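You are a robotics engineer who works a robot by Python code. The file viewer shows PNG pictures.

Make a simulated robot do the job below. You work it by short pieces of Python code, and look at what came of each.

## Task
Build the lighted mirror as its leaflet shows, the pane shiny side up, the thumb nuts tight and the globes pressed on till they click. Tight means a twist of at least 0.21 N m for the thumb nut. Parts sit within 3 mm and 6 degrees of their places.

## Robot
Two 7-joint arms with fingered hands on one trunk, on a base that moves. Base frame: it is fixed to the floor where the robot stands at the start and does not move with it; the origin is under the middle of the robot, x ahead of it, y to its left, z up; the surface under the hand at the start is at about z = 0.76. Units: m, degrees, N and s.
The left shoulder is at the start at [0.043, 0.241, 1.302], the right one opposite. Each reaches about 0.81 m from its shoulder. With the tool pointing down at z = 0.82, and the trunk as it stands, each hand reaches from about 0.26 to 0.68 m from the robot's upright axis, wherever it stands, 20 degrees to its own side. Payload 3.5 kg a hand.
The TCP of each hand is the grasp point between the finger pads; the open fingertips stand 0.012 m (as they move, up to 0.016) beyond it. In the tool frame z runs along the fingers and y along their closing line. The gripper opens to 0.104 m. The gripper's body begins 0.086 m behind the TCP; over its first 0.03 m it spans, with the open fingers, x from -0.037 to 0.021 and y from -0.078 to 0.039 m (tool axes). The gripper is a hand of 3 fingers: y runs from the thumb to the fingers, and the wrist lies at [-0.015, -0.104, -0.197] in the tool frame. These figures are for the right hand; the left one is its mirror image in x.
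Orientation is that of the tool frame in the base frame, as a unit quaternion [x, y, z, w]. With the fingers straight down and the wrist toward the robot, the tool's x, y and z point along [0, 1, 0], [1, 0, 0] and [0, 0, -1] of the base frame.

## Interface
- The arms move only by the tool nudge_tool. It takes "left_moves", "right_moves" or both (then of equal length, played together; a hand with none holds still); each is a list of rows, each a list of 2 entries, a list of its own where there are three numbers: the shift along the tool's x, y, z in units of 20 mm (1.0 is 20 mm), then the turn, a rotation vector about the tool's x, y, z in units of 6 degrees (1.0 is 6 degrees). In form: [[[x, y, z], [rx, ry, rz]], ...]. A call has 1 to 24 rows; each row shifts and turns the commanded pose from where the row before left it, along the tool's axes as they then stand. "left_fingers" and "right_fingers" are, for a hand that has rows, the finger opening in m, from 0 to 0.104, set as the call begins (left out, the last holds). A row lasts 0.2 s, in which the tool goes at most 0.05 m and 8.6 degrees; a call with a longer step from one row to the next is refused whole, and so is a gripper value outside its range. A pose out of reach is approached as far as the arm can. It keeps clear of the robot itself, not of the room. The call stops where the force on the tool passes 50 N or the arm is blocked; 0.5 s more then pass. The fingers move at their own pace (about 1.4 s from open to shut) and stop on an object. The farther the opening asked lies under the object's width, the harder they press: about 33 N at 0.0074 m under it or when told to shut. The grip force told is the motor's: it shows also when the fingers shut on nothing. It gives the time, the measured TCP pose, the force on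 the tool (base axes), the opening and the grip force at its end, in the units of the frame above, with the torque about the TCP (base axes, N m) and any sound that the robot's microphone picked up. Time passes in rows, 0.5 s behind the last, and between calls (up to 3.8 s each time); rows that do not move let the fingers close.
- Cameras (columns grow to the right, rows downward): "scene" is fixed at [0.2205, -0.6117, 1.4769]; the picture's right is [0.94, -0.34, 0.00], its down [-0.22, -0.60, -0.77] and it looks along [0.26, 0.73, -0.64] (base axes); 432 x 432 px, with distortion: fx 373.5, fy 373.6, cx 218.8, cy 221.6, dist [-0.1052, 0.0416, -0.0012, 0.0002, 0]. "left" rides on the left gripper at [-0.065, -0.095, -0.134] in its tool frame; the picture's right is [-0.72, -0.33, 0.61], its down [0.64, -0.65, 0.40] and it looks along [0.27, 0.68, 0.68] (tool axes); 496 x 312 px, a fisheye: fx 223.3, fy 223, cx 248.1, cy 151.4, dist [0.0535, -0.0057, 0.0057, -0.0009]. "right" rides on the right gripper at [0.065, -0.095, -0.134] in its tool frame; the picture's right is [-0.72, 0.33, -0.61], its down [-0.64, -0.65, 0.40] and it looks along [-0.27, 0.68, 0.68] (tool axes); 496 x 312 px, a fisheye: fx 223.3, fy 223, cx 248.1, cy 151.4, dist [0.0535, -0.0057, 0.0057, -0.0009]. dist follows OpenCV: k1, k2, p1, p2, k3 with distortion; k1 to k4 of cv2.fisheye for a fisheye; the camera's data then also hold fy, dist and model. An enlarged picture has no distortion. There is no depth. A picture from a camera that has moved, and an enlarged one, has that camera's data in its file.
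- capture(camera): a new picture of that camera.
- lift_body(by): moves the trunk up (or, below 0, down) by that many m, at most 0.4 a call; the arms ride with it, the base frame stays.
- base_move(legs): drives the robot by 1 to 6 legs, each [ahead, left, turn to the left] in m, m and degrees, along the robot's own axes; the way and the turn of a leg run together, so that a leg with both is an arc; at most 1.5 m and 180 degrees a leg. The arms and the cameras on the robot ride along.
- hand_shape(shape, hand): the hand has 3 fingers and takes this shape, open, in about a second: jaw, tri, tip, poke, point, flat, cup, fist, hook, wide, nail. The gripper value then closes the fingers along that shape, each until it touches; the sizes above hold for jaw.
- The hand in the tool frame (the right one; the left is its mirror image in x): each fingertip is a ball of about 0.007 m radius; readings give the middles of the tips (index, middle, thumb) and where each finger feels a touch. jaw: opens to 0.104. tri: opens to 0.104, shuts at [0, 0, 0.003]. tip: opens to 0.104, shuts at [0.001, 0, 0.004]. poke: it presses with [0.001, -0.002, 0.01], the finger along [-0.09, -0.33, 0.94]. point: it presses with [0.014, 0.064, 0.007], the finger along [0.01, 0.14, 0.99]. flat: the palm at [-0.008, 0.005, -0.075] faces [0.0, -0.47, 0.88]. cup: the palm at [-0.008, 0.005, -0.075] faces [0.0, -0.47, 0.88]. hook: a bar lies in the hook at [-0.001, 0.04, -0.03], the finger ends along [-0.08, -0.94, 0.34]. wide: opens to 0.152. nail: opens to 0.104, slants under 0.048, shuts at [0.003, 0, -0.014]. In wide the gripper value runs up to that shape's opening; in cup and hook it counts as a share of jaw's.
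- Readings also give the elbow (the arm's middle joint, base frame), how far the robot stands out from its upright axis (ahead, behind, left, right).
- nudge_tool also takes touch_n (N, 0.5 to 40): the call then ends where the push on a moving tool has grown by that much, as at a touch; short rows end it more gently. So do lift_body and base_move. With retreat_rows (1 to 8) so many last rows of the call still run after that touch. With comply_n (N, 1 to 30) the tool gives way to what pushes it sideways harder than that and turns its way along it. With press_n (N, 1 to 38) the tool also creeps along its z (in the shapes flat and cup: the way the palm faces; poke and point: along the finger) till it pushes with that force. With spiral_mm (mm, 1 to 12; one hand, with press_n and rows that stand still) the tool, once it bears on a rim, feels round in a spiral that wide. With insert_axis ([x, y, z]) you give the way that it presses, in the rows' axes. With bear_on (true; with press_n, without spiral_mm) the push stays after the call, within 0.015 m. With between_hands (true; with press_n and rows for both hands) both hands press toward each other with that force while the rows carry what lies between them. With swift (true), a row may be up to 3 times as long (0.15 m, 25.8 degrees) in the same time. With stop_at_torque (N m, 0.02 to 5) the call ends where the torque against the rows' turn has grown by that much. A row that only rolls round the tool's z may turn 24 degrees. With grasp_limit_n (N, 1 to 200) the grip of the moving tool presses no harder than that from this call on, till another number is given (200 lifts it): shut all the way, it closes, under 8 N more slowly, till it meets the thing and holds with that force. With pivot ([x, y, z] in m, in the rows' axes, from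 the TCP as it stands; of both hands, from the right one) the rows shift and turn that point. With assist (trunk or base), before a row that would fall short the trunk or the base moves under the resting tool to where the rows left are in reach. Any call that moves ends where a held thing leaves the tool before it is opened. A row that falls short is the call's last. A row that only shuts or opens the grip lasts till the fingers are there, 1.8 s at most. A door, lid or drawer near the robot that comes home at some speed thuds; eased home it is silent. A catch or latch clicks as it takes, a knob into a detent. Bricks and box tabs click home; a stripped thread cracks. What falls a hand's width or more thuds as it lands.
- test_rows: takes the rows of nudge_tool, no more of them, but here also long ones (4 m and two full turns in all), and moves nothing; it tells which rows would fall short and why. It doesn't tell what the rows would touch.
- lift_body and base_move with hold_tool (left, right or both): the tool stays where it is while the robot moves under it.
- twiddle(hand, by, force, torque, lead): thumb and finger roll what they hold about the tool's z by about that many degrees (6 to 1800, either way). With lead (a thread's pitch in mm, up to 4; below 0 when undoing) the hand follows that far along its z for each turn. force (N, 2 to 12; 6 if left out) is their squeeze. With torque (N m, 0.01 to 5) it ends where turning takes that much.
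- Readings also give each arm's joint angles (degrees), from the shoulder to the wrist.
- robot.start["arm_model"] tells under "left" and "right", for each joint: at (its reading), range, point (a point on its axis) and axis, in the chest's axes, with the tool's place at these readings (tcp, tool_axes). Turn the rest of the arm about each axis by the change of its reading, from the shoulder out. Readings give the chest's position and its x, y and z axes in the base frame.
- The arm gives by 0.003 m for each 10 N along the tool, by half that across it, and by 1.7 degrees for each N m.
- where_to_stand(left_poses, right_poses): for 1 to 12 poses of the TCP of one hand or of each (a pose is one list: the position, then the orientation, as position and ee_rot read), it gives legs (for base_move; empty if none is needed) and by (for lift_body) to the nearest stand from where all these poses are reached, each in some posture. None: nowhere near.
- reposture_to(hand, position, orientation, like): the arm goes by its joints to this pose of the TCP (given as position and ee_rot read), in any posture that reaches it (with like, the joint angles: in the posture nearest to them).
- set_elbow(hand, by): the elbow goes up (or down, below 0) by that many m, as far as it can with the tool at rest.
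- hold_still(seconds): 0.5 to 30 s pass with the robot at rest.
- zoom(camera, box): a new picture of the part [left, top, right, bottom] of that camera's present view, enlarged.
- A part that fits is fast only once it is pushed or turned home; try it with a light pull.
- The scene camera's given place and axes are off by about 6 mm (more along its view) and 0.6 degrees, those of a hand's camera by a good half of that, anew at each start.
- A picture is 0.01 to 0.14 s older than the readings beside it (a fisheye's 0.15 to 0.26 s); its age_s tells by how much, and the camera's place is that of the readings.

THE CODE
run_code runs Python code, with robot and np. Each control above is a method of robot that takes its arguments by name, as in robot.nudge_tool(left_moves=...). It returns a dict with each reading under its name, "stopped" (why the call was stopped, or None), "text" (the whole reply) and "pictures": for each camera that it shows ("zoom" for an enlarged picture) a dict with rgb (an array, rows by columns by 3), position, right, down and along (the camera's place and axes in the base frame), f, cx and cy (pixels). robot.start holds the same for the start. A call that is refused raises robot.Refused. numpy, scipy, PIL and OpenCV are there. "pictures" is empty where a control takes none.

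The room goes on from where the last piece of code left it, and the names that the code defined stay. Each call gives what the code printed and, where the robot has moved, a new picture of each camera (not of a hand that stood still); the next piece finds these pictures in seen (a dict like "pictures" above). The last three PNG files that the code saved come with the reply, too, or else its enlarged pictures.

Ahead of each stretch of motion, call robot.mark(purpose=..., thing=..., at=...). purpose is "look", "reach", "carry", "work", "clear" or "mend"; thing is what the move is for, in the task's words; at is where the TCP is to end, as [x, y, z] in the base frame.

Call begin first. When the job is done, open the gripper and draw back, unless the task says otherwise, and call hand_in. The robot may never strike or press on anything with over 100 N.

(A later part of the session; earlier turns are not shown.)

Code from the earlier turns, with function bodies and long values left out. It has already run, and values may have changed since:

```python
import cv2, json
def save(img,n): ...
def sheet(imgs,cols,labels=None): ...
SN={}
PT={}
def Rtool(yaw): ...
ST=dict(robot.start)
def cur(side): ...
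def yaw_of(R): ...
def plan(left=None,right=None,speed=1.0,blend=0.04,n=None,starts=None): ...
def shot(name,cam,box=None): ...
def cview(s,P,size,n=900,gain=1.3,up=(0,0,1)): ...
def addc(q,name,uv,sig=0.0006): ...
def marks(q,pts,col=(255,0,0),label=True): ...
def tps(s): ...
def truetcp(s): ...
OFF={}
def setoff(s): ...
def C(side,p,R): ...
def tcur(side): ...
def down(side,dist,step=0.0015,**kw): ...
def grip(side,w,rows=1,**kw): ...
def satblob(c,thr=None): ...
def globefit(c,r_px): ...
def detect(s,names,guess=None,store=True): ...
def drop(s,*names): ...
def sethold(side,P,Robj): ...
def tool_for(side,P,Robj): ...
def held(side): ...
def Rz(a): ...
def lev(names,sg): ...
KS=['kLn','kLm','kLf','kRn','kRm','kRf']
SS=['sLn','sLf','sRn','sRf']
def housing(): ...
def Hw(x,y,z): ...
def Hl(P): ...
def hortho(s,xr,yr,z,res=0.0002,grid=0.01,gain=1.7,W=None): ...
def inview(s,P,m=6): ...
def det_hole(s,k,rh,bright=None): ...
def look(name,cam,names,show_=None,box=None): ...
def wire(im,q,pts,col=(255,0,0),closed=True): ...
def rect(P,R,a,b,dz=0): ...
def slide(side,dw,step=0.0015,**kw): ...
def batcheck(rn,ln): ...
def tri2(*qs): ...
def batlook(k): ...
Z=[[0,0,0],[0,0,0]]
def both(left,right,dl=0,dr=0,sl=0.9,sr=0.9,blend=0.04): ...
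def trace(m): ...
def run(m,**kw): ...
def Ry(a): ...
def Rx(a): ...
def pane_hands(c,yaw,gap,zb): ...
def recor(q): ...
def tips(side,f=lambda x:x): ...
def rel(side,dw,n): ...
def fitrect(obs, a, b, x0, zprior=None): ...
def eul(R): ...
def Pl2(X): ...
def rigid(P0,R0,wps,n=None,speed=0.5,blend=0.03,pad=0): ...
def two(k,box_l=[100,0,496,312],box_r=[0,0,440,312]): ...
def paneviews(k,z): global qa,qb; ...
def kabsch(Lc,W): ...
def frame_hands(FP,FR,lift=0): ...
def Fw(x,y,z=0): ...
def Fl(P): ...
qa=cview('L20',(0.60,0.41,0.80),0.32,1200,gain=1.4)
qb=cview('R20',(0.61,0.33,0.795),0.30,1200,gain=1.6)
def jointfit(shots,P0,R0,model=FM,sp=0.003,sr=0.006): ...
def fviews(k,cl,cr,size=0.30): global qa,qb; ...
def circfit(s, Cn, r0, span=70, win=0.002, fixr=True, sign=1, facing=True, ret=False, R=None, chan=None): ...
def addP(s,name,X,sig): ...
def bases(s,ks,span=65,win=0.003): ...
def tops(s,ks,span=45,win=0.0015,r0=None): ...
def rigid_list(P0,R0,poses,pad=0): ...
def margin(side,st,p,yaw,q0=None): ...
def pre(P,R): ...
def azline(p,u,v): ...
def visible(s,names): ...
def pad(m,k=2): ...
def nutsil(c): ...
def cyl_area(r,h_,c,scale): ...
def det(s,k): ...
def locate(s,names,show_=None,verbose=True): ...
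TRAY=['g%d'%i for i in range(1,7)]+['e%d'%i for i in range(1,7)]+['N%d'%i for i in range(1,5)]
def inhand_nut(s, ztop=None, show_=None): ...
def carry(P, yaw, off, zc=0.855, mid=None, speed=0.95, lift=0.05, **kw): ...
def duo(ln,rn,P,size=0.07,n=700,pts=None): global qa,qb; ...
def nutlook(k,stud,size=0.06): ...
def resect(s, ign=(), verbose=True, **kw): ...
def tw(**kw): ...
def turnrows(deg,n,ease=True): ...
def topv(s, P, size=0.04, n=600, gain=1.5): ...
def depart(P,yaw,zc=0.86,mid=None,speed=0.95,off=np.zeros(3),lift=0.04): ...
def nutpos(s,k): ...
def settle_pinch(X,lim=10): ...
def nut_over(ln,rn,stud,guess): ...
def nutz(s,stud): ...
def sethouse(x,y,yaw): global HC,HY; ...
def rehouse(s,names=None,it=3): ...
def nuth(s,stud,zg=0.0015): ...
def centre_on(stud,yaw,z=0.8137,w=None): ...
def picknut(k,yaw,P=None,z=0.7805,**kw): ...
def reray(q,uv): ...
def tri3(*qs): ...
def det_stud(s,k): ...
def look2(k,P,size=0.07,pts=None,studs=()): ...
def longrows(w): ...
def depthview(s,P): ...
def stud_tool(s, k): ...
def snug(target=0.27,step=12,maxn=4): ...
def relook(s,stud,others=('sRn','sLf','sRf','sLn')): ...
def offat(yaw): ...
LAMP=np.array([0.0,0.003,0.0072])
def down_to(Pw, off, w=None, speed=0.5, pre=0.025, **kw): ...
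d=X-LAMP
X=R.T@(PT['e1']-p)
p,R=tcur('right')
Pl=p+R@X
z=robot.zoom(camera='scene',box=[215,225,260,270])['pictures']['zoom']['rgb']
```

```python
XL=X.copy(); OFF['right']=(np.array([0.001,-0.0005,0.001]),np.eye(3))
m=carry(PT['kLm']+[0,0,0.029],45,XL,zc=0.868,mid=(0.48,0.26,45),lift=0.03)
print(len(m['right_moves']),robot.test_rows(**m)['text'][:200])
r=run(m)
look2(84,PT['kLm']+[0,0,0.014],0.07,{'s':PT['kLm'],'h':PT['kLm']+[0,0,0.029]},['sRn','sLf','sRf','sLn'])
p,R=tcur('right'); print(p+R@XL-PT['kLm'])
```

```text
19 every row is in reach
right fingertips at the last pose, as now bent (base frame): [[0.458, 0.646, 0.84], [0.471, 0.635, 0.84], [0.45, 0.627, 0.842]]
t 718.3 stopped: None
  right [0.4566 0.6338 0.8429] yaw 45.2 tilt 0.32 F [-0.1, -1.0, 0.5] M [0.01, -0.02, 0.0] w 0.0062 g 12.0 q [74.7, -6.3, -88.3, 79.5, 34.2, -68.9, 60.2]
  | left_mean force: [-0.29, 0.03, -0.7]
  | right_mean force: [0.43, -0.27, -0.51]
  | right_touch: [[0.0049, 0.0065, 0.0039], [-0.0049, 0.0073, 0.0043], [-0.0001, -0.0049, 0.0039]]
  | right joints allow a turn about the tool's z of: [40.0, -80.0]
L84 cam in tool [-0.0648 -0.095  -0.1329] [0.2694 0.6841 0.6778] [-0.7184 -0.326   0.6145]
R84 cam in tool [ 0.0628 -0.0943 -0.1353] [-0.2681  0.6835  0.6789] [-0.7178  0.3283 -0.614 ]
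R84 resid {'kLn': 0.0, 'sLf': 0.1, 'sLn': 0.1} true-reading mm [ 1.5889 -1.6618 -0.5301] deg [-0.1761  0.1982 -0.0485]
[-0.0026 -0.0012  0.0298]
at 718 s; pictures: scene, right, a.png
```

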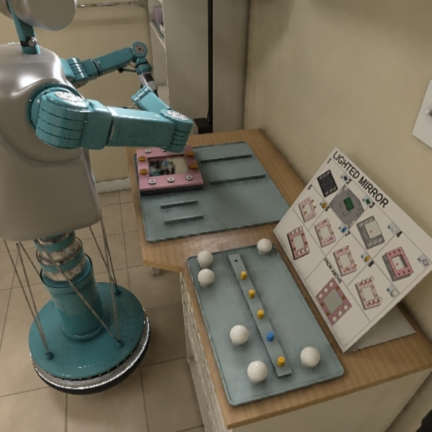

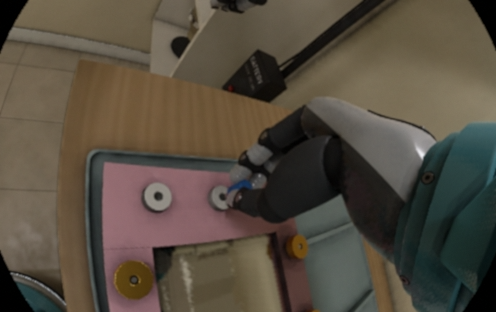

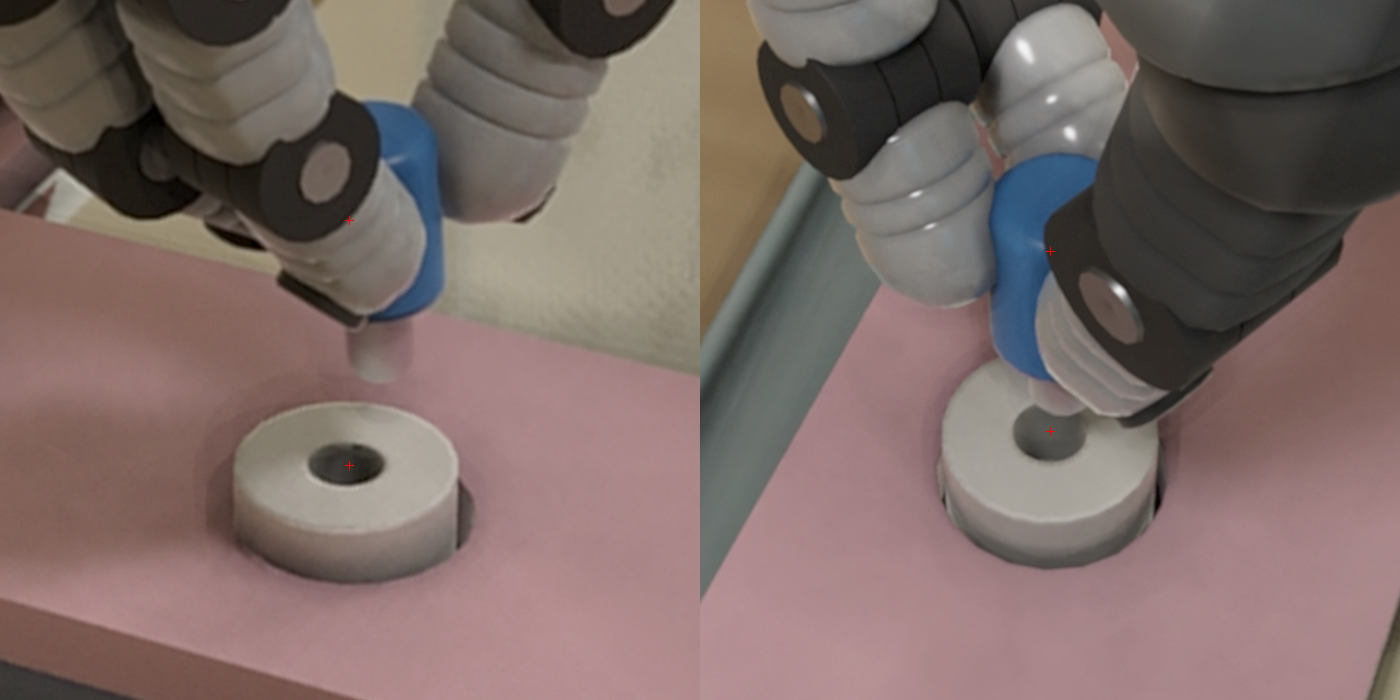

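```python
Pt,e=tri3((qa,(380,370.5)),(qb,(360,399))); Ph,e2=tri3((qa,(346,463)),(qb,(349,432)))
print(Pt-PT['kLm'],e,Ph-PT['kLm'],e2,Pt-Ph)
p,R=tcur('right'); print('tip in tool',R.T@(Pt-p))
Ptop,e=tri3((qa,(372,135)),(qb,(360,203))); print('top in tool',R.T@(Ptop-p),e)
save(sheet([cview('L84',Pt,0.025,600,gain=1.4)['rgb'],cview('R84',Pt,0.025,600,gain=1.4)['rgb']],2),'a.png')
```

```text
[-0.0029 -0.0019  0.0106] 0.000330410189877163 [0.0002 0.     0.    ] 0.00025098743523859537 [-0.0031 -0.0019  0.0106]
tip in tool [-0.0011  0.0022  0.0264]
top in tool [-0.0014  0.0032 -0.0012] 8.865657737240563e-06
at 718 s; pictures: a.png
```

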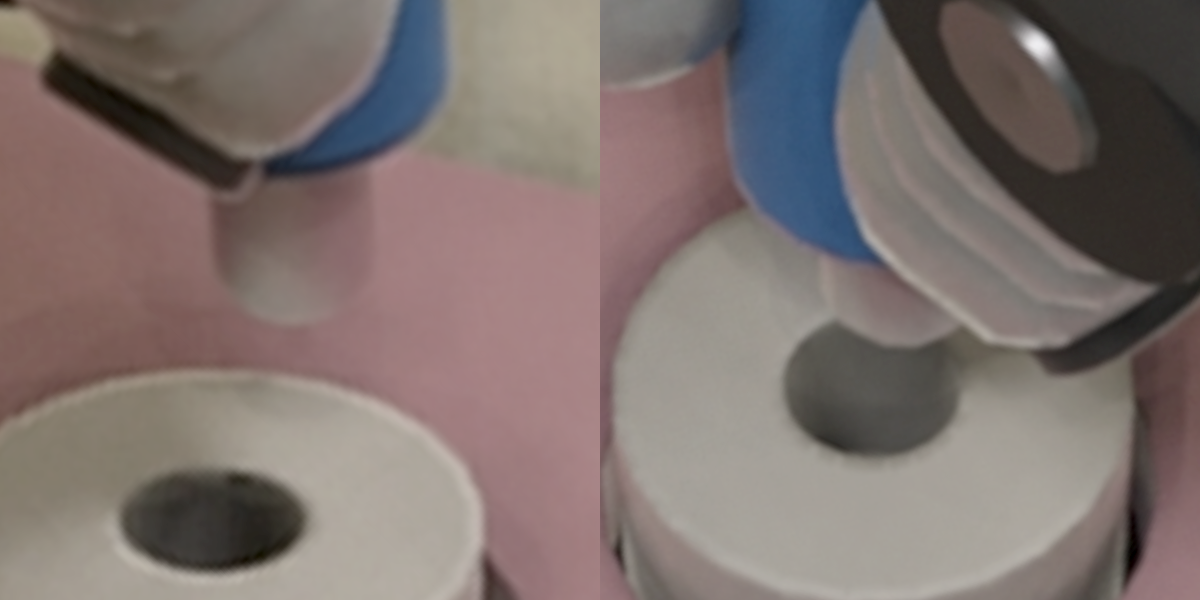

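```python
TIP=R.T@(Pt-p)
r=run({'right_moves':rel('right',Ph+[0,0,0.0025]-Pt,4)+[Z]})
look2(85,PT['kLm']+[0,0,0.004],0.04,{'s':Ph},['sRn','sLf','sRf','sLn'])
p,R=tcur('right'); print(p+R@TIP-Ph)
```

```text
t 719.4 stopped: None
  right [0.4608 0.6356 0.835 ] yaw 45.2 tilt 0.32 F [0.9, 0.0, -0.8] M [-0.01, 0.02, 0.0] w 0.0054 g 12.1 q [74.2, -6.9, -88.5, 77.4, 34.0, -67.4, 59.4]
  | right_touch: [[0.0055, 0.0058, 0.0038], [-0.0061, 0.0069, 0.0046], [0.0002, -0.0046, 0.003]]
  | right joints allow a turn about the tool's z of: [40.0, -80.0]
L85 cam in tool [-0.0648 -0.0949 -0.133 ] [0.2694 0.684  0.6779] [-0.7184 -0.326   0.6145]
R85 cam in tool [ 0.0635 -0.0951 -0.1363] [-0.2666  0.6844  0.6786] [-0.7185  0.3281 -0.6133]
R85 resid {'kLn': 0.6, 'kLm': 1.0, 'sLf': 0.5, 'sLn': 0.2} true-reading mm [ 0.7724 -1.37    1.3457] deg [ 0.0693  0.145  -0.0349]
[0.0003 0.0003 0.0046]
at 719 s; pictures: scene, right, a.png
```

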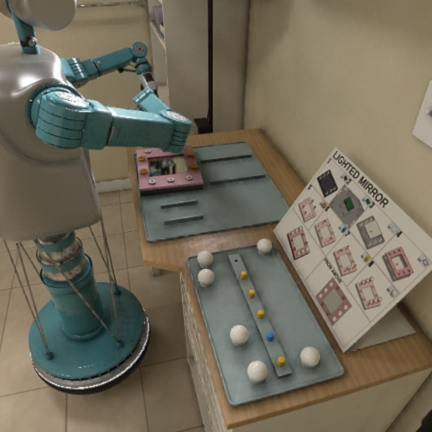

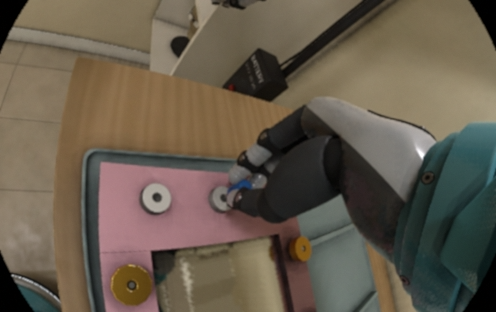

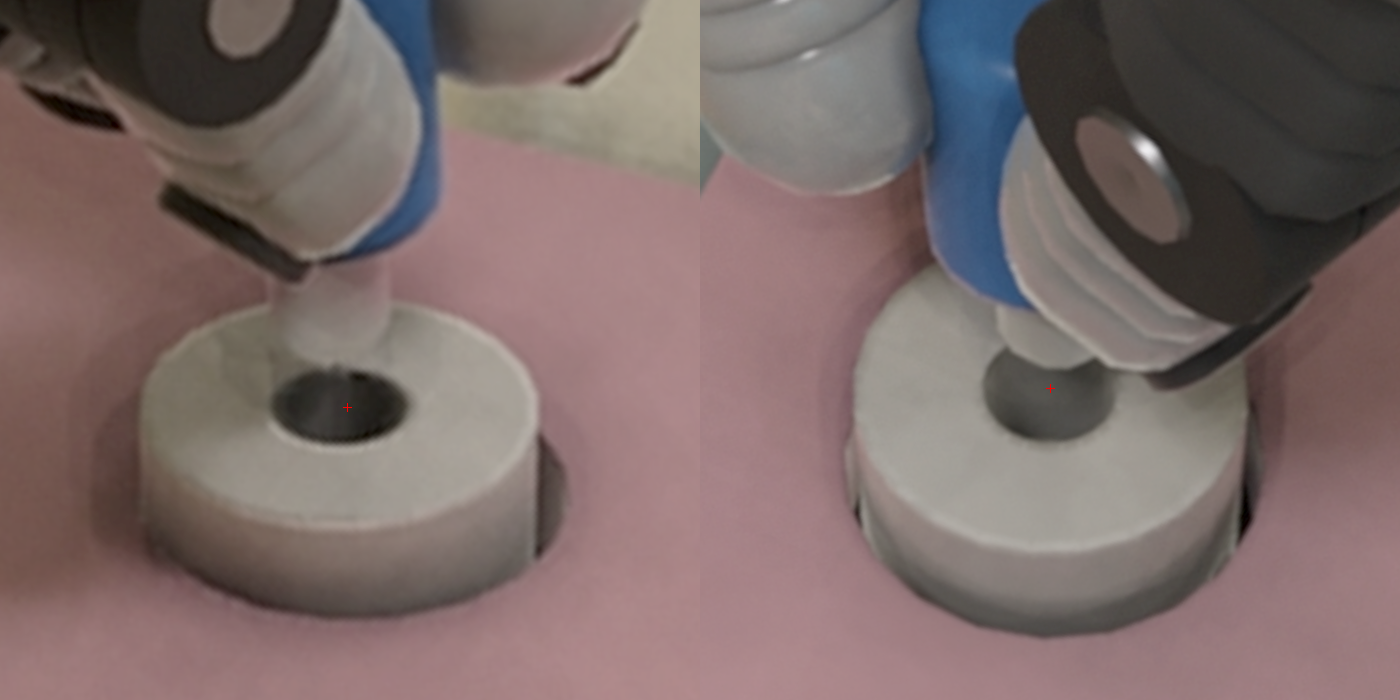

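```python
robot.mark(purpose='work',thing='blue lamp',at=list(map(float,cur('right')[0]-[0,0,0.014])))
r=run({'right_moves':[[list(map(float,cur('right')[1].T@np.array([-0.0005,-0.0003,0])/0.02)),[0,0,0]]]+[Z]*11},press_n=6)
print([l for l in r['text'].split('\n') if 'sound' in l or 'hear' in l or 'click' in l])
look2(86,PT['kLm']+[0,0,0.004],0.05,{'s':Ph},['sRn','sLf','sRf','sLn'])
p,R=tcur('right'); print(p+R@TIP-Ph)
```

```text
t 722.0 stopped: None
  right [0.4595 0.6356 0.8207] yaw 45.2 tilt 0.47 F [-1.0, -1.7, 6.2] M [0.04, 0.0, 0.02] w 0.0054 g 12.0 q [72.6, -7.1, -89.3, 75.9, 32.4, -65.8, 59.7]
  | left_mean force: [-0.03, -0.06, -0.01]
  | right_mean force: [-0.85, -1.0, 3.24]
  | right_touch: [[0.005, 0.0058, 0.0041], [-0.0052, 0.0055, 0.0044], [-0.0005, -0.0049, 0.0032]]
  | right joints allow a turn about the tool's z of: [40.0, -80.0]
[]
L86 cam in tool [-0.0651 -0.0944 -0.1338] [0.2683 0.6837 0.6786] [-0.7194 -0.3263  0.6132]
R86 cam in tool [ 0.0638 -0.0938 -0.1383] [-0.2678  0.6843  0.6783] [-0.7192  0.3265 -0.6134]
R86 resid {'kLn': 0.1, 'sLf': 0.1, 'sLn': 0.1} true-reading mm [ 1.6072 -0.8374  0.8327] deg [-0.0702  0.202  -0.0131]
[-0.0001  0.0009 -0.0102]
at 722 s; pictures: scene, right, a.png
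```

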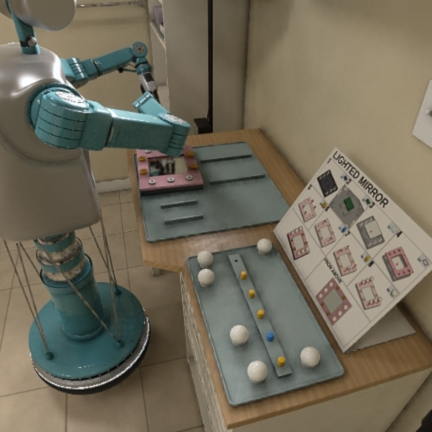

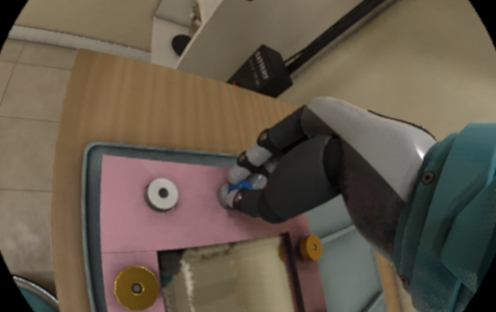

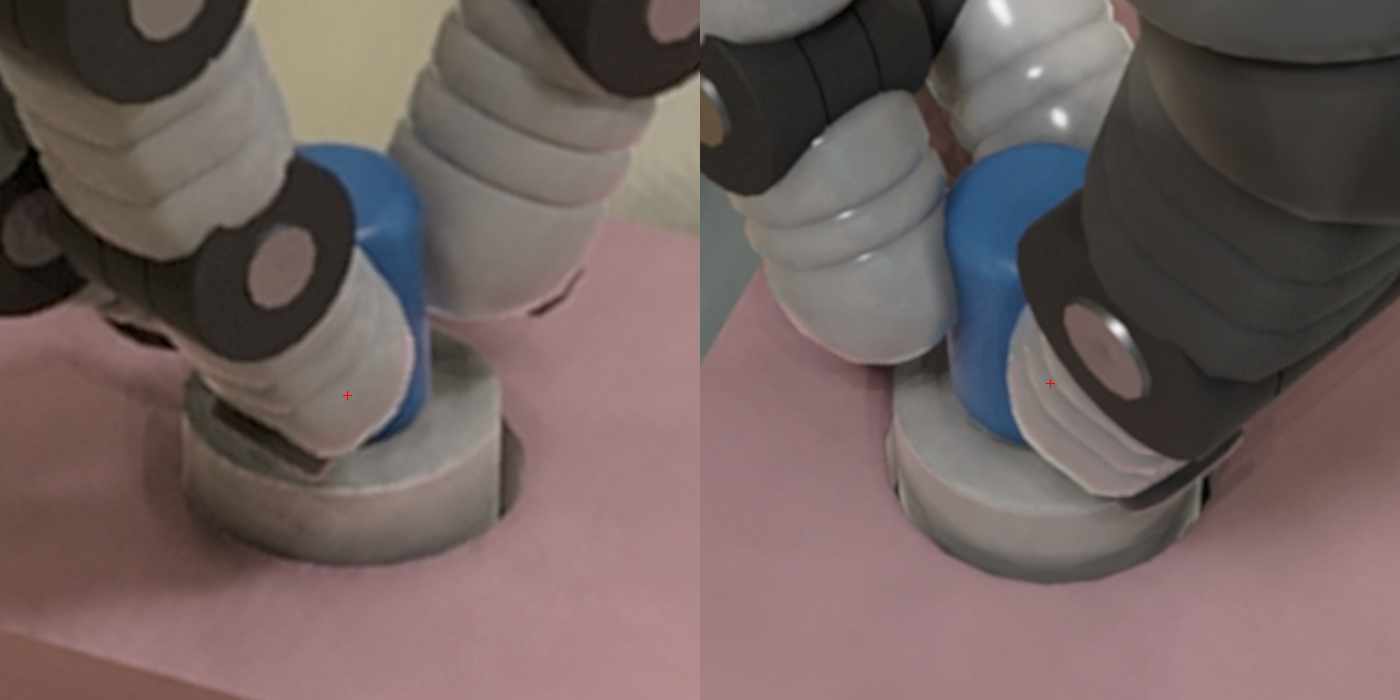

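```python
def sounds(r): return [l for l in r['text'].split('\n') if any(w in l.lower() for w in ('sound','hear','click','thud','crack'))]
r=run({'right_moves':[Z]*5},press_n=12); print(sounds(r))
shot('L87','left',[100,0,400,200]); SN['L87']=SN['L41'].copy()
r=run({'right_moves':[[[0,0,-0.05],[0,0,0]]]*5+[Z,Z]}); print(sounds(r))
shot('L88','left',[100,0,400,200]); SN['L88']=SN['L41'].copy()
save(sheet([cview(s,PT['kLm']+[0,0,0.006],0.04,500,gain=1.5)['rgb'] for s in ('L86','L87','L88')],3),'a.png')
```

```text
t 723.2 stopped: None
  right [0.4609 0.6372 0.8191] yaw 45.2 tilt 0.58 F [-1.6, -3.9, 11.2] M [0.02, -0.05, -0.03] w 0.0058 g 12.0 q [72.4, -7.2, -89.3, 75.6, 32.1, -65.6, 59.7]
  | left_mean force: [-0.02, -0.22, -0.23]
  | right_mean force: [-1.15, -2.83, 9.67]
  | right_touch: [[0.0046, 0.0038, 0.0039], [-0.005, 0.0056, 0.0065], [-0.0001, -0.0058, 0.0028]]
  | right joints allow a turn about the tool's z of: [40.0, -80.0]
[]
L87 cam in tool [-0.0655 -0.0945 -0.1336] [0.2653 0.6839 0.6796] [-0.7215 -0.3268  0.6105]
t 724.7 stopped: None
  right [0.4604 0.6373 0.821 ] yaw 45.3 tilt 0.47 F [-3.0, -1.9, 3.2] M [0.01, 0.01, 0.02] w 0.0055 g 12.5 q [72.5, -7.1, -89.0, 75.7, 32.4, -65.7, 59.3]
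  | left_mean force: [0.12, 0.26, -0.53]
  | right_mean force: [-2.26, -0.74, 4.34]
  | right_touch: [[0.0049, 0.0041, 0.0042], [-0.0059, 0.0056, 0.0053], [-0.0002, -0.0058, 0.0025]]
  | right joints allow a turn about the tool's z of: [40.0, -80.0]
[]
L88 cam in tool [-0.0654 -0.0945 -0.1335] [0.2652 0.6841 0.6794] [-0.7216 -0.3265  0.6105]
at 725 s; pictures: scene, a.png
```

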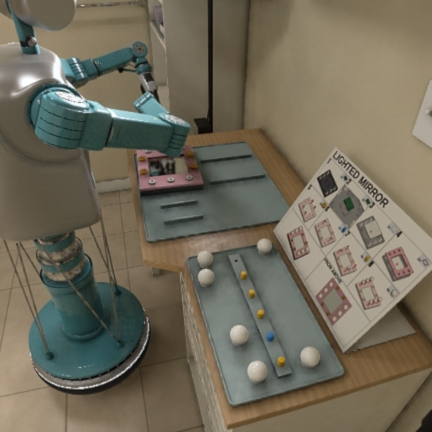

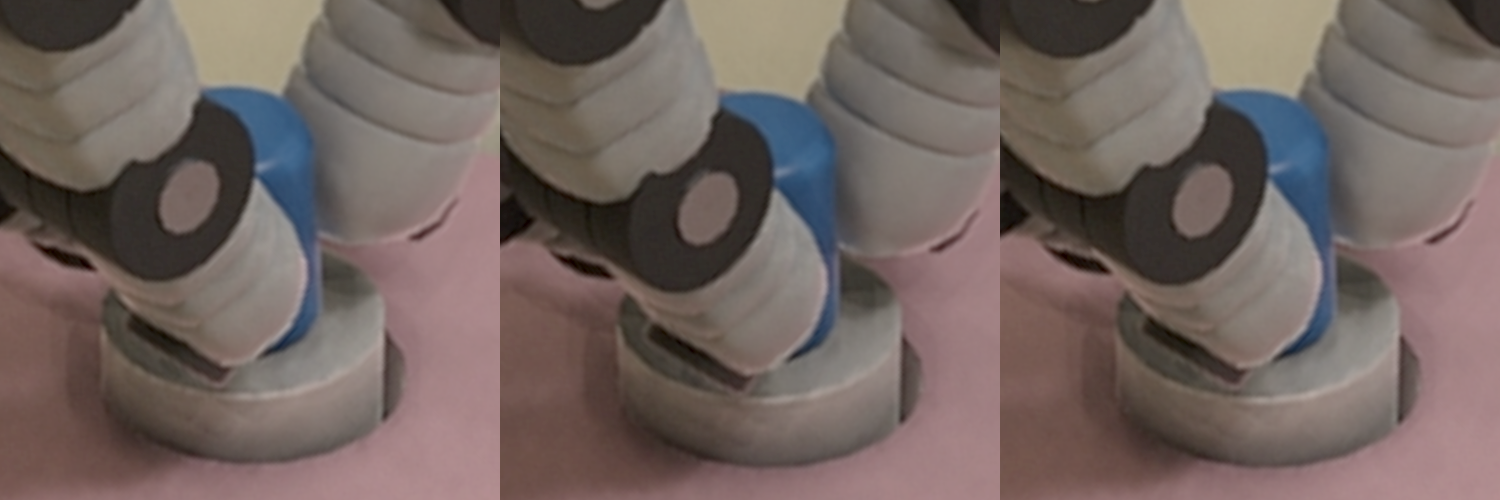

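```python
r=run({'right_moves':[[[0,0,-0.06],[0,0,0]]]*3+[Z,Z,Z]}); print(sounds(r))
shot('L89','left',[100,0,400,200]); SN['L89']=SN['L41'].copy()
save(sheet([cview(s,PT['kLm']+[0,0,0.006],0.04,500,gain=1.5)['rgb'] for s in ('L88','L89')],3),'a.png')
```

```text
t 726.0 stopped: None
  right [0.4611 0.6354 0.8224] yaw 45.2 tilt 0.49 F [-1.2, 0.4, -0.5] M [0.0, 0.02, 0.04] w 0.0057 g 12.3 q [72.6, -7.0, -88.9, 76.0, 32.6, -66.1, 59.2]
  | left_mean force: [0.14, -0.02, 0.07]
  | right_mean force: [-1.33, 0.45, -0.42]
  | right_touch: [[0.0053, 0.0051, 0.0039], [-0.0062, 0.0064, 0.0046], [0.0001, -0.0057, 0.0033]]
  | right joints allow a turn about the tool's z of: [40.0, -80.0]
[]
L89 cam in tool [-0.065  -0.0947 -0.134 ] [0.2684 0.6835 0.6788] [-0.7197 -0.3261  0.613 ]
at 726 s; pictures: scene, a.png
```

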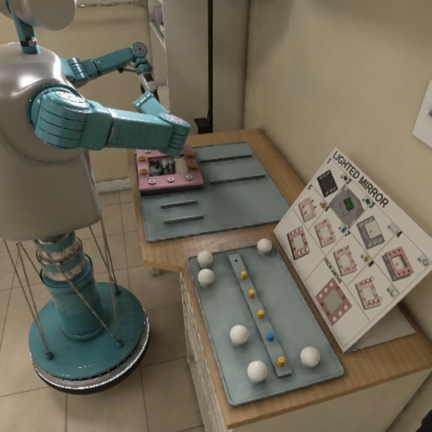

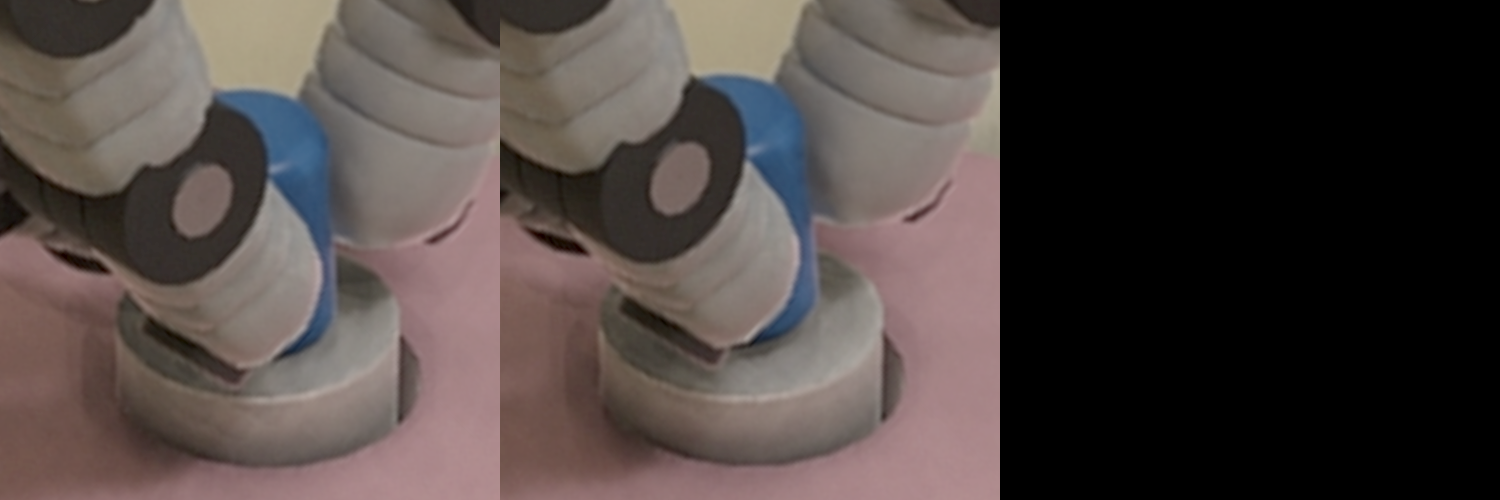

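```python
r=run({'right_moves':[Z]*4},press_n=5)
robot.mark(purpose='clear',thing='blue lamp',at=list(map(float,cur('right')[0]+[0,0,0.04])))
grip('right',0.03,1)
OFF['right']=(np.array([0.0008,0.0015,0.0006]),np.eye(3))
m,pc=depart(PT['e5']*[1,1,0]+[0,0,0.84],5,mid=(0.47,0.24,35),off=LAMP*[1,1,0],zc=0.868)
print(len(m['right_moves']),robot.test_rows(**m)['text'][:200])
robot.mark(purpose='reach',thing='blue lamp',at=[float(pc[0]),float(pc[1]),0.793])
r=run(m)
shot('R90','right'); locate('R90',TRAY,'b.png')
p,R=tcur('right'); print(R.T@(PT['e5']-p))
shot('L90','left',[100,0,400,200]); SN['L90']=SN['L41'].copy(); rehouse('L90',[k for k in KS if k!='kLm'])
save(marks(cview('L90',PT['kLm']+[0,0,0.006],0.05,600,gain=1.5),{'s':PT['kLm'],'t':PT['kLm']+[0,0,0.0168]},label=False),'a.png')
```

```text
t 727.0 stopped: None
  right [0.4607 0.6372 0.8201] yaw 45.4 tilt 0.36 F [-1.0, -1.4, 6.3] M [-0.01, 0.01, 0.01] w 0.0057 g 11.9 q [72.4, -7.1, -88.9, 75.7, 32.3, -65.8, 59.2]
  | left_mean force: [0.02, -0.09, -0.15]
  | right_mean force: [-1.51, -0.75, 3.78]
  | right_touch: [[0.0052, 0.0043, 0.004], [-0.0052, 0.0057, 0.0054], [0.0, -0.0069, 0.0032]]
  | right joints allow a turn about the tool's z of: [40.0, -80.0]
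t 729.2 stopped: None
  right [0.4614 0.636  0.821 ] yaw 45.3 tilt 0.41 F [0.4, 0.0, 0.8] M [-0.03, -0.01, 0.0] w 0.0298 g 0.1 q [72.4, -7.1, -88.8, 75.9, 32.4, -66.1, 59.2]
  | left_mean force: [-0.07, -0.11, -0.12]
  | right_mean force: [-0.02, -0.02, 0.26]
  | right joints allow a turn about the tool's z of: [40.0, -80.0]
  tips [[0.009, 0.0212, 0.003], [-0.0087, 0.022, 0.0038], [-0.0001, -0.0231, 0.0032]]
24 every row is in reach
right fingertips at the last pose, as now bent (base frame): [[0.505, -0.213, 0.836], [0.507, -0.231, 0.836], [0.461, -0.226, 0.837]]
t 734.5 stopped: None
  right [ 0.4847 -0.225   0.8376] yaw 4.9 tilt 0.32 F [-0.3, 0.0, 0.0] M [0.02, 0.0, 0.03] w 0.0302 g 0.1 q [80.1, 109.5, -107.8, 84.7, 132.2, -23.3, -45.5]
  | left_mean force: [0.11, 0.59, 0.15]
  | right_mean force: [0.05, 0.14, -0.09]
  | right joints allow a turn about the tool's z of: [10.0, -70.0]
R90 cam in tool [ 0.0644 -0.0952 -0.1383] [-0.2699  0.6841  0.6776] [-0.7212  0.3227 -0.613 ]
R90 resid {'g4': 0.1, 'g6': 0.5, 'e2': 0.2, 'e3': 0.2, 'e4': 0.5, 'e5': 0.7, 'e6': 0.3} true-reading mm [0.1718 2.1239 1.8822] deg [ 0.0609  0.2616 -0.0557]
[0.0007 0.0054 0.0539]
L90 cam in tool [-0.0651 -0.0948 -0.1341] [0.2683 0.6835 0.6789] [-0.7198 -0.3261  0.6128]
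L90 ['kLn', 'kLf', 'kRn', 'kRm', 'kRf'] [0.4491 0.5293 0.8054] -7.730894367319142 [0.05 0.15 0.1  0.16 0.07]
at 734 s; pictures: scene, right, b.png, a.png
```

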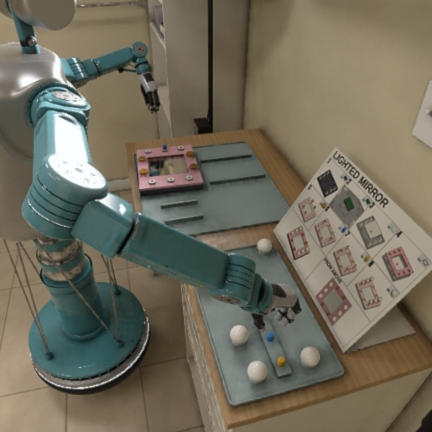

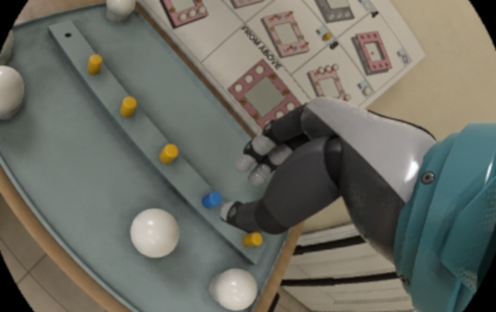

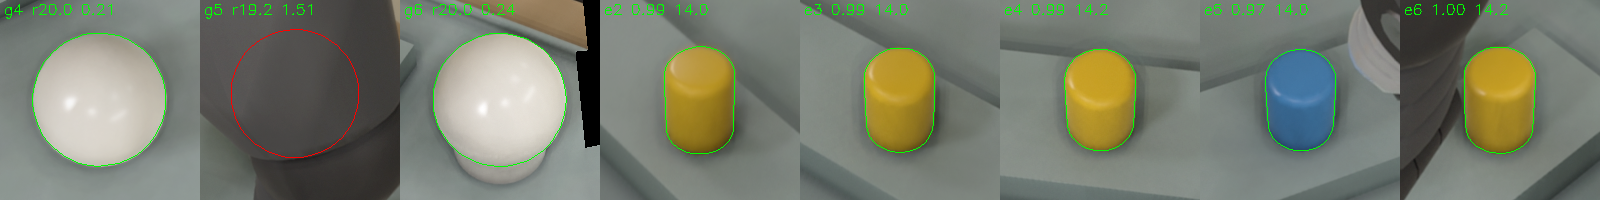

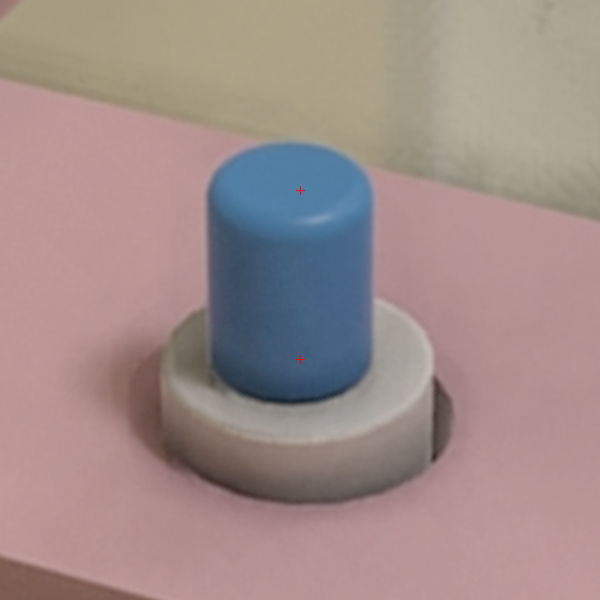

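```python
def pick_lamp(k,n):
    r=down_to(PT[k],LAMP+[0,0,0.001],0.028)
    s='R%d'%n; shot(s,'right',[0,0,400,312]); locate(s,[t for t in TRAY if t!=k])
    p,R=tcur('right'); X=R.T@(PT[k]-p)
    # check against the lamp's own top face
    q=cview(s,PT[k],0.05,500); print('lamp in tool',X)
    d=X-LAMP-[-0.0006,0,0]
    im=marks(q,{'e':PT[k],'t':PT[k]+[0,0,0.0083]},label=False)
    if np.abs(d[:2]).max()>0.0045: save(im,'a.png'); print('too far off'); return None
    r=run({'right_moves':[[list(map(float,d/0.02)),[0,0,0]],Z,Z,Z,Z]},right_fingers=0.0,grasp_limit_n=12); print(ST['right_fingertips'])
    s='R%d'%(n+1); shot(s,'right',[0,0,400,312]); locate(s,[t for t in TRAY if t!=k])
    p,R=tcur('right'); X=R.T@(PT[k]-p); print('held at',X)
    save(sheet([im,marks(cview(s,PT[k],0.05,500),{'e':PT[k],'t':PT[k]+[0,0,0.0083]},label=False)],2),'a.png')
    return X
XL=pick_lamp('e5',91)
```

```text
t 735.5 stopped: None
  right [ 0.4862 -0.2238  0.7951] yaw 4.9 tilt 0.26 F [0.0, -0.3, -0.3] M [0.03, 0.01, 0.03] w 0.0284 g 0.2 q [91.6, 105.2, -123.8, 79.3, 142.5, -20.0, -56.7]
  | right joints allow a turn about the tool's z of: [10.0, -30.0]
R91 cam in tool [ 0.0647 -0.0955 -0.1371] [-0.2682  0.6841  0.6783] [-0.7208  0.3247 -0.6124]
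R91 resid {'g4': 0.1, 'g6': 0.0, 'e2': 0.1, 'e3': 0.1, 'e4': 0.2} true-reading mm [1.0815 1.1268 0.8148] deg [ 0.0694  0.1269 -0.1006]
lamp in tool [0.0005 0.0027 0.0104]
t 737.0 stopped: None
  right [ 0.4863 -0.2231  0.7913] yaw 4.8 tilt 0.41 F [0.5, -1.8, -0.2] M [0.0, -0.01, -0.02] w 0.0083 g 10.0 q [92.5, 104.9, -125.1, 79.2, 143.2, -19.5, -57.4]
  | left_mean force: [-0.07, -0.17, 0.22]
  | right_mean force: [0.06, -0.23, 0.28]
  | right_touch: [[0.0061, 0.0058, 0.0032], [-0.0045, 0.0049, 0.0059], [0.001, -0.0054, 0.0023]]
  | right joints allow a turn about the tool's z of: [10.0, -30.0]
[[0.0087, 0.0104, 0.0036], [-0.0081, 0.0077, 0.0038], [0.0008, -0.0119, 0.0018]]
R92 cam in tool [ 0.0635 -0.0936 -0.1363] [-0.268   0.6827  0.6798] [-0.7189  0.3281 -0.6128]
R92 resid {'g4': 0.1, 'e2': 0.1, 'e3': 0.1, 'e4': 0.3, 'e6': 0.2} true-reading mm [1.0255 1.5478 1.4775] deg [0.0289 0.2523 0.0433]
held at [-0.0006  0.0025  0.0073]
at 737 s; pictures: scene, right, a.png
```

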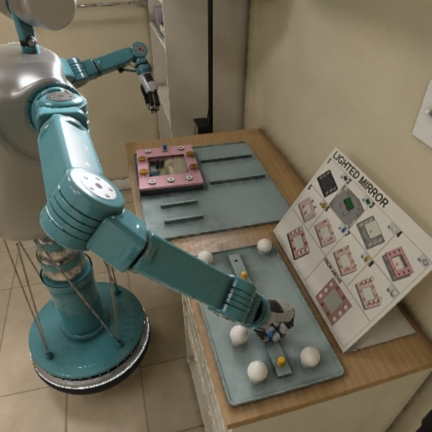

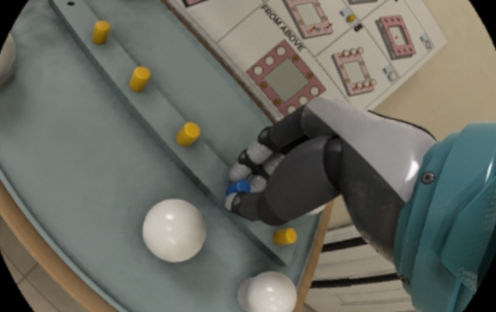

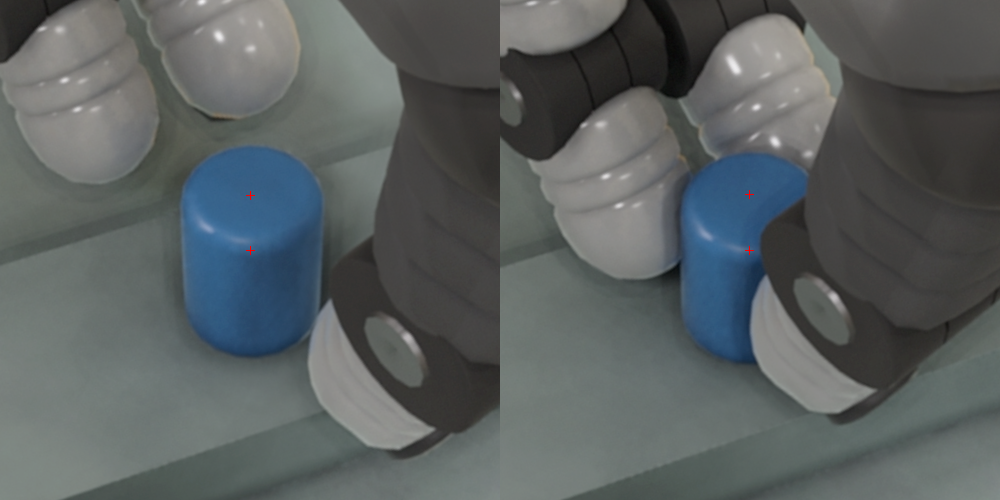

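```python
def carry2(P,yaw,off,zc,mid=None,pre=(0.003,0.007,0.012),speed=0.97):
    R=Rtool(yaw); pT=np.array(P)-R@off; p0,R0=cur('right'); pc,Rc=C('right',pT,R)
    rows=[[list(map(float,R0.T@np.array([0,0,v])/0.02)),[0,0,0]] for v in pre]; p1=p0+[0,0,sum(pre)]
    w=[((p0[0],p0[1],zc),R0)]
    if mid is not None: w.append(((mid[0],mid[1],zc+0.003),Rtool(mid[2])))
    w+=[((pc[0],pc[1],max(zc,pc[2]+0.02)),Rc),(pc,Rc)]
    m=plan(right=w,speed=speed,blend=0.03,starts={'right':(p1,R0)})
    rows+=m['right_moves']
    if len(rows)<24: rows.append(Z)
    return {'right_moves':rows}
TRAY.remove('e5')
OFF['right']=(np.array([0.001,-0.0005,0.001]),np.eye(3))
m=carry2(PT['kRm']+[0,0,0.029],45,XL,0.866,mid=(0.47,0.15,30))
print(len(m['right_moves']),robot.test_rows(**m)['text'][:200])
robot.mark(purpose='carry',thing='blue lamp',at=list(map(float,PT['kRm']+[0,0,0.016])))
r=run(m)
FREE=[k for k in KS if k!='kLm']
def look3(k,P,size=0.07,pts=None):
    shot('L%d'%k,'left',[100,0,400,200]); SN['L%d'%k]=SN['L41'].copy()
    s='R%d'%k; shot(s,'right',[0,0,400,312]); locate(s,FREE,verbose=False)
    for st in SS:
        if inview(s,PT[st]):
            c,uv,im=det_stud(s,st)
            if uv is not None: addc(c,st,uv,0.001)
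    resect(s)
    duo('L%d'%k,s,P,size,pts=pts)
TIP=XL+[-0.0003,-0.0003,0.0188]
look3(93,PT['kRm']+[0,0,0.012],0.05,{'s':PT['kRm']})
p,R=tcur('right'); Pt=p+R@TIP; print(Pt-PT['kRm'])
duo('L93','R93',PT['kRm']+[0,0,0.012],0.05,pts={'s':PT['kRm'],'t':Pt})
```

```text
22 every row is in reach
right fingertips at the last pose, as now bent (base frame): [[0.431, 0.437, 0.835], [0.442, 0.424, 0.835], [0.422, 0.417, 0.837]]
t 741.7 stopped: None
  right [0.4303 0.425  0.8374] yaw 45.0 tilt 0.11 F [-0.2, 0.3, 0.0] M [0.01, 0.0, -0.02] w 0.0053 g 11.9 q [67.2, 32.4, -87.5, 126.6, 27.1, -76.5, 64.3]
  | right_touch: [[0.0058, 0.0077, 0.0041], [-0.006, 0.0046, 0.0049], [0.0011, -0.0051, 0.0029]]
  | right joints allow a turn about the tool's z of: [100.0, -230.0]
L93 cam in tool [-0.0651 -0.0948 -0.134 ] [0.2684 0.6835 0.6788] [-0.7196 -0.3263  0.613 ]
R93 cam in tool [ 0.0636 -0.0946 -0.1373] [-0.2687  0.6839  0.6783] [-0.7191  0.3261 -0.6136]
R93 resid {'kLn': 0.5, 'kLf': 0.4, 'kRn': 0.5, 'sLn': 1.2, 'sLf': 0.9, 'sRn': 0.7} true-reading mm [ 0.4469 -0.8716  2.5922] deg [-0.1344  0.2248  0.1257]
[-0.002   0.0014  0.0085]
at 742 s; pictures: scene, right, a.png
```

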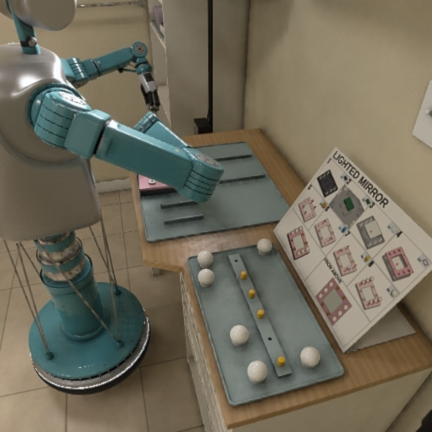

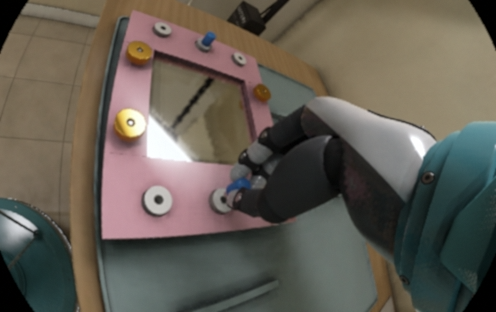

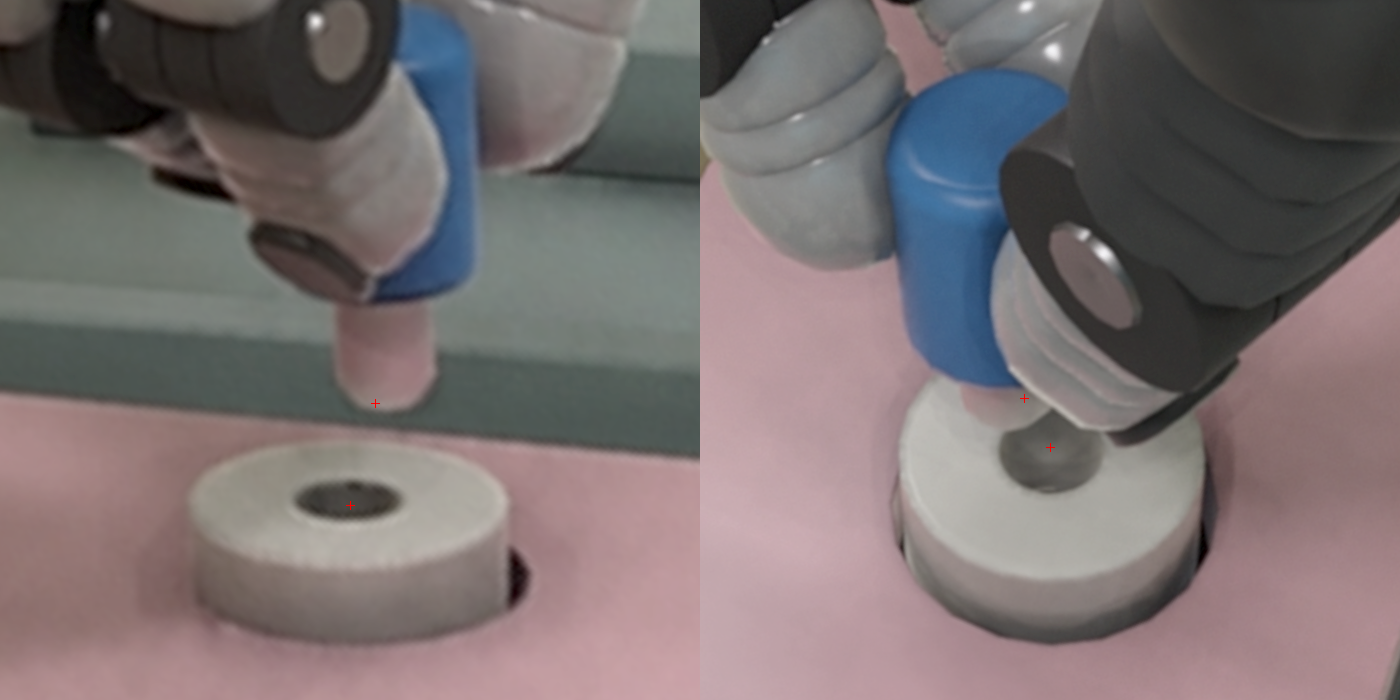

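```python
def insert(tipL,tipR,holeL,holeR,n,k,thing,force=6):
    Pt,e=tri3((qa,tipL),(qb,tipR)); Ph,e2=tri3((qa,holeL),(qb,holeR)); d=Ph-Pt
    p,R=tcur('right'); T=R.T@(Pt-p); print('tip-hole',-d,e,e2,'tip in tool',T)
    R0=cur('right')[1]; dl=R0.T@(d*[1,1,0])/0.02
    robot.mark(purpose='work',thing=thing,at=list(map(float,cur('right')[0]+d-[0,0,0.01])))
    nz=int((-d[2]+0.010)/0.0016)+1
    r=run({'right_moves':[[list(map(float,dl*0.7)),[0,0,0]],[list(map(float,dl*0.3)),[0,0,0]]]+[Z]*nz},press_n=force); print(sounds(r))
    if k in FREE: FREE.remove(k)
    look3(n,PT[k]+[0,0,0.006],0.05,{'s':PT[k]})
    p,R=tcur('right'); print('tip depth',p+R@T-Ph)
insert((385,400),(308,408),(349,500),(351,452),94,'kRm','blue lamp')
```

```text
tip-hole [-0.0029  0.0025  0.0089] 0.0003302838358552409 0.00026385121965196356 tip in tool [0.0005 0.0021 0.0256]
t 744.7 stopped: None
  right [0.4329 0.4224 0.8207] yaw 45.1 tilt 0.32 F [-3.2, -1.1, 7.1] M [-0.02, -0.02, 0.01] w 0.0056 g 12.8 q [65.1, 33.0, -88.5, 124.5, 24.4, -73.5, 63.7]
  | left_mean force: [-0.02, -0.01, 0.03]
  | right_mean force: [-0.58, -0.68, 3.12]
  | right_touch: [[0.0055, 0.0062, 0.0047], [-0.0058, 0.004, 0.0041], [-0.0001, -0.0068, 0.0025]]
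  | right joints allow a turn about the tool's z of: [50.0, -220.0]
[]
L94 cam in tool [-0.0649 -0.0947 -0.1342] [0.2672 0.6833 0.6795] [-0.7207 -0.3264  0.6116]
R94 cam in tool [ 0.0634 -0.0947 -0.1352] [-0.2702  0.6842  0.6774] [-0.7181  0.3255 -0.6151]
R94 resid {'kLn': 0.5, 'kLf': 0.5, 'kRn': 0.3, 'sLn': 1.3, 'sLf': 1.0, 'sRn': 0.5} true-reading mm [ 0.816  -0.3309 -0.293 ] deg [-0.0401  0.0303  0.0501]
tip depth [ 0.0001  0.0006 -0.0107]
at 745 s; pictures: scene, right, a.png
```

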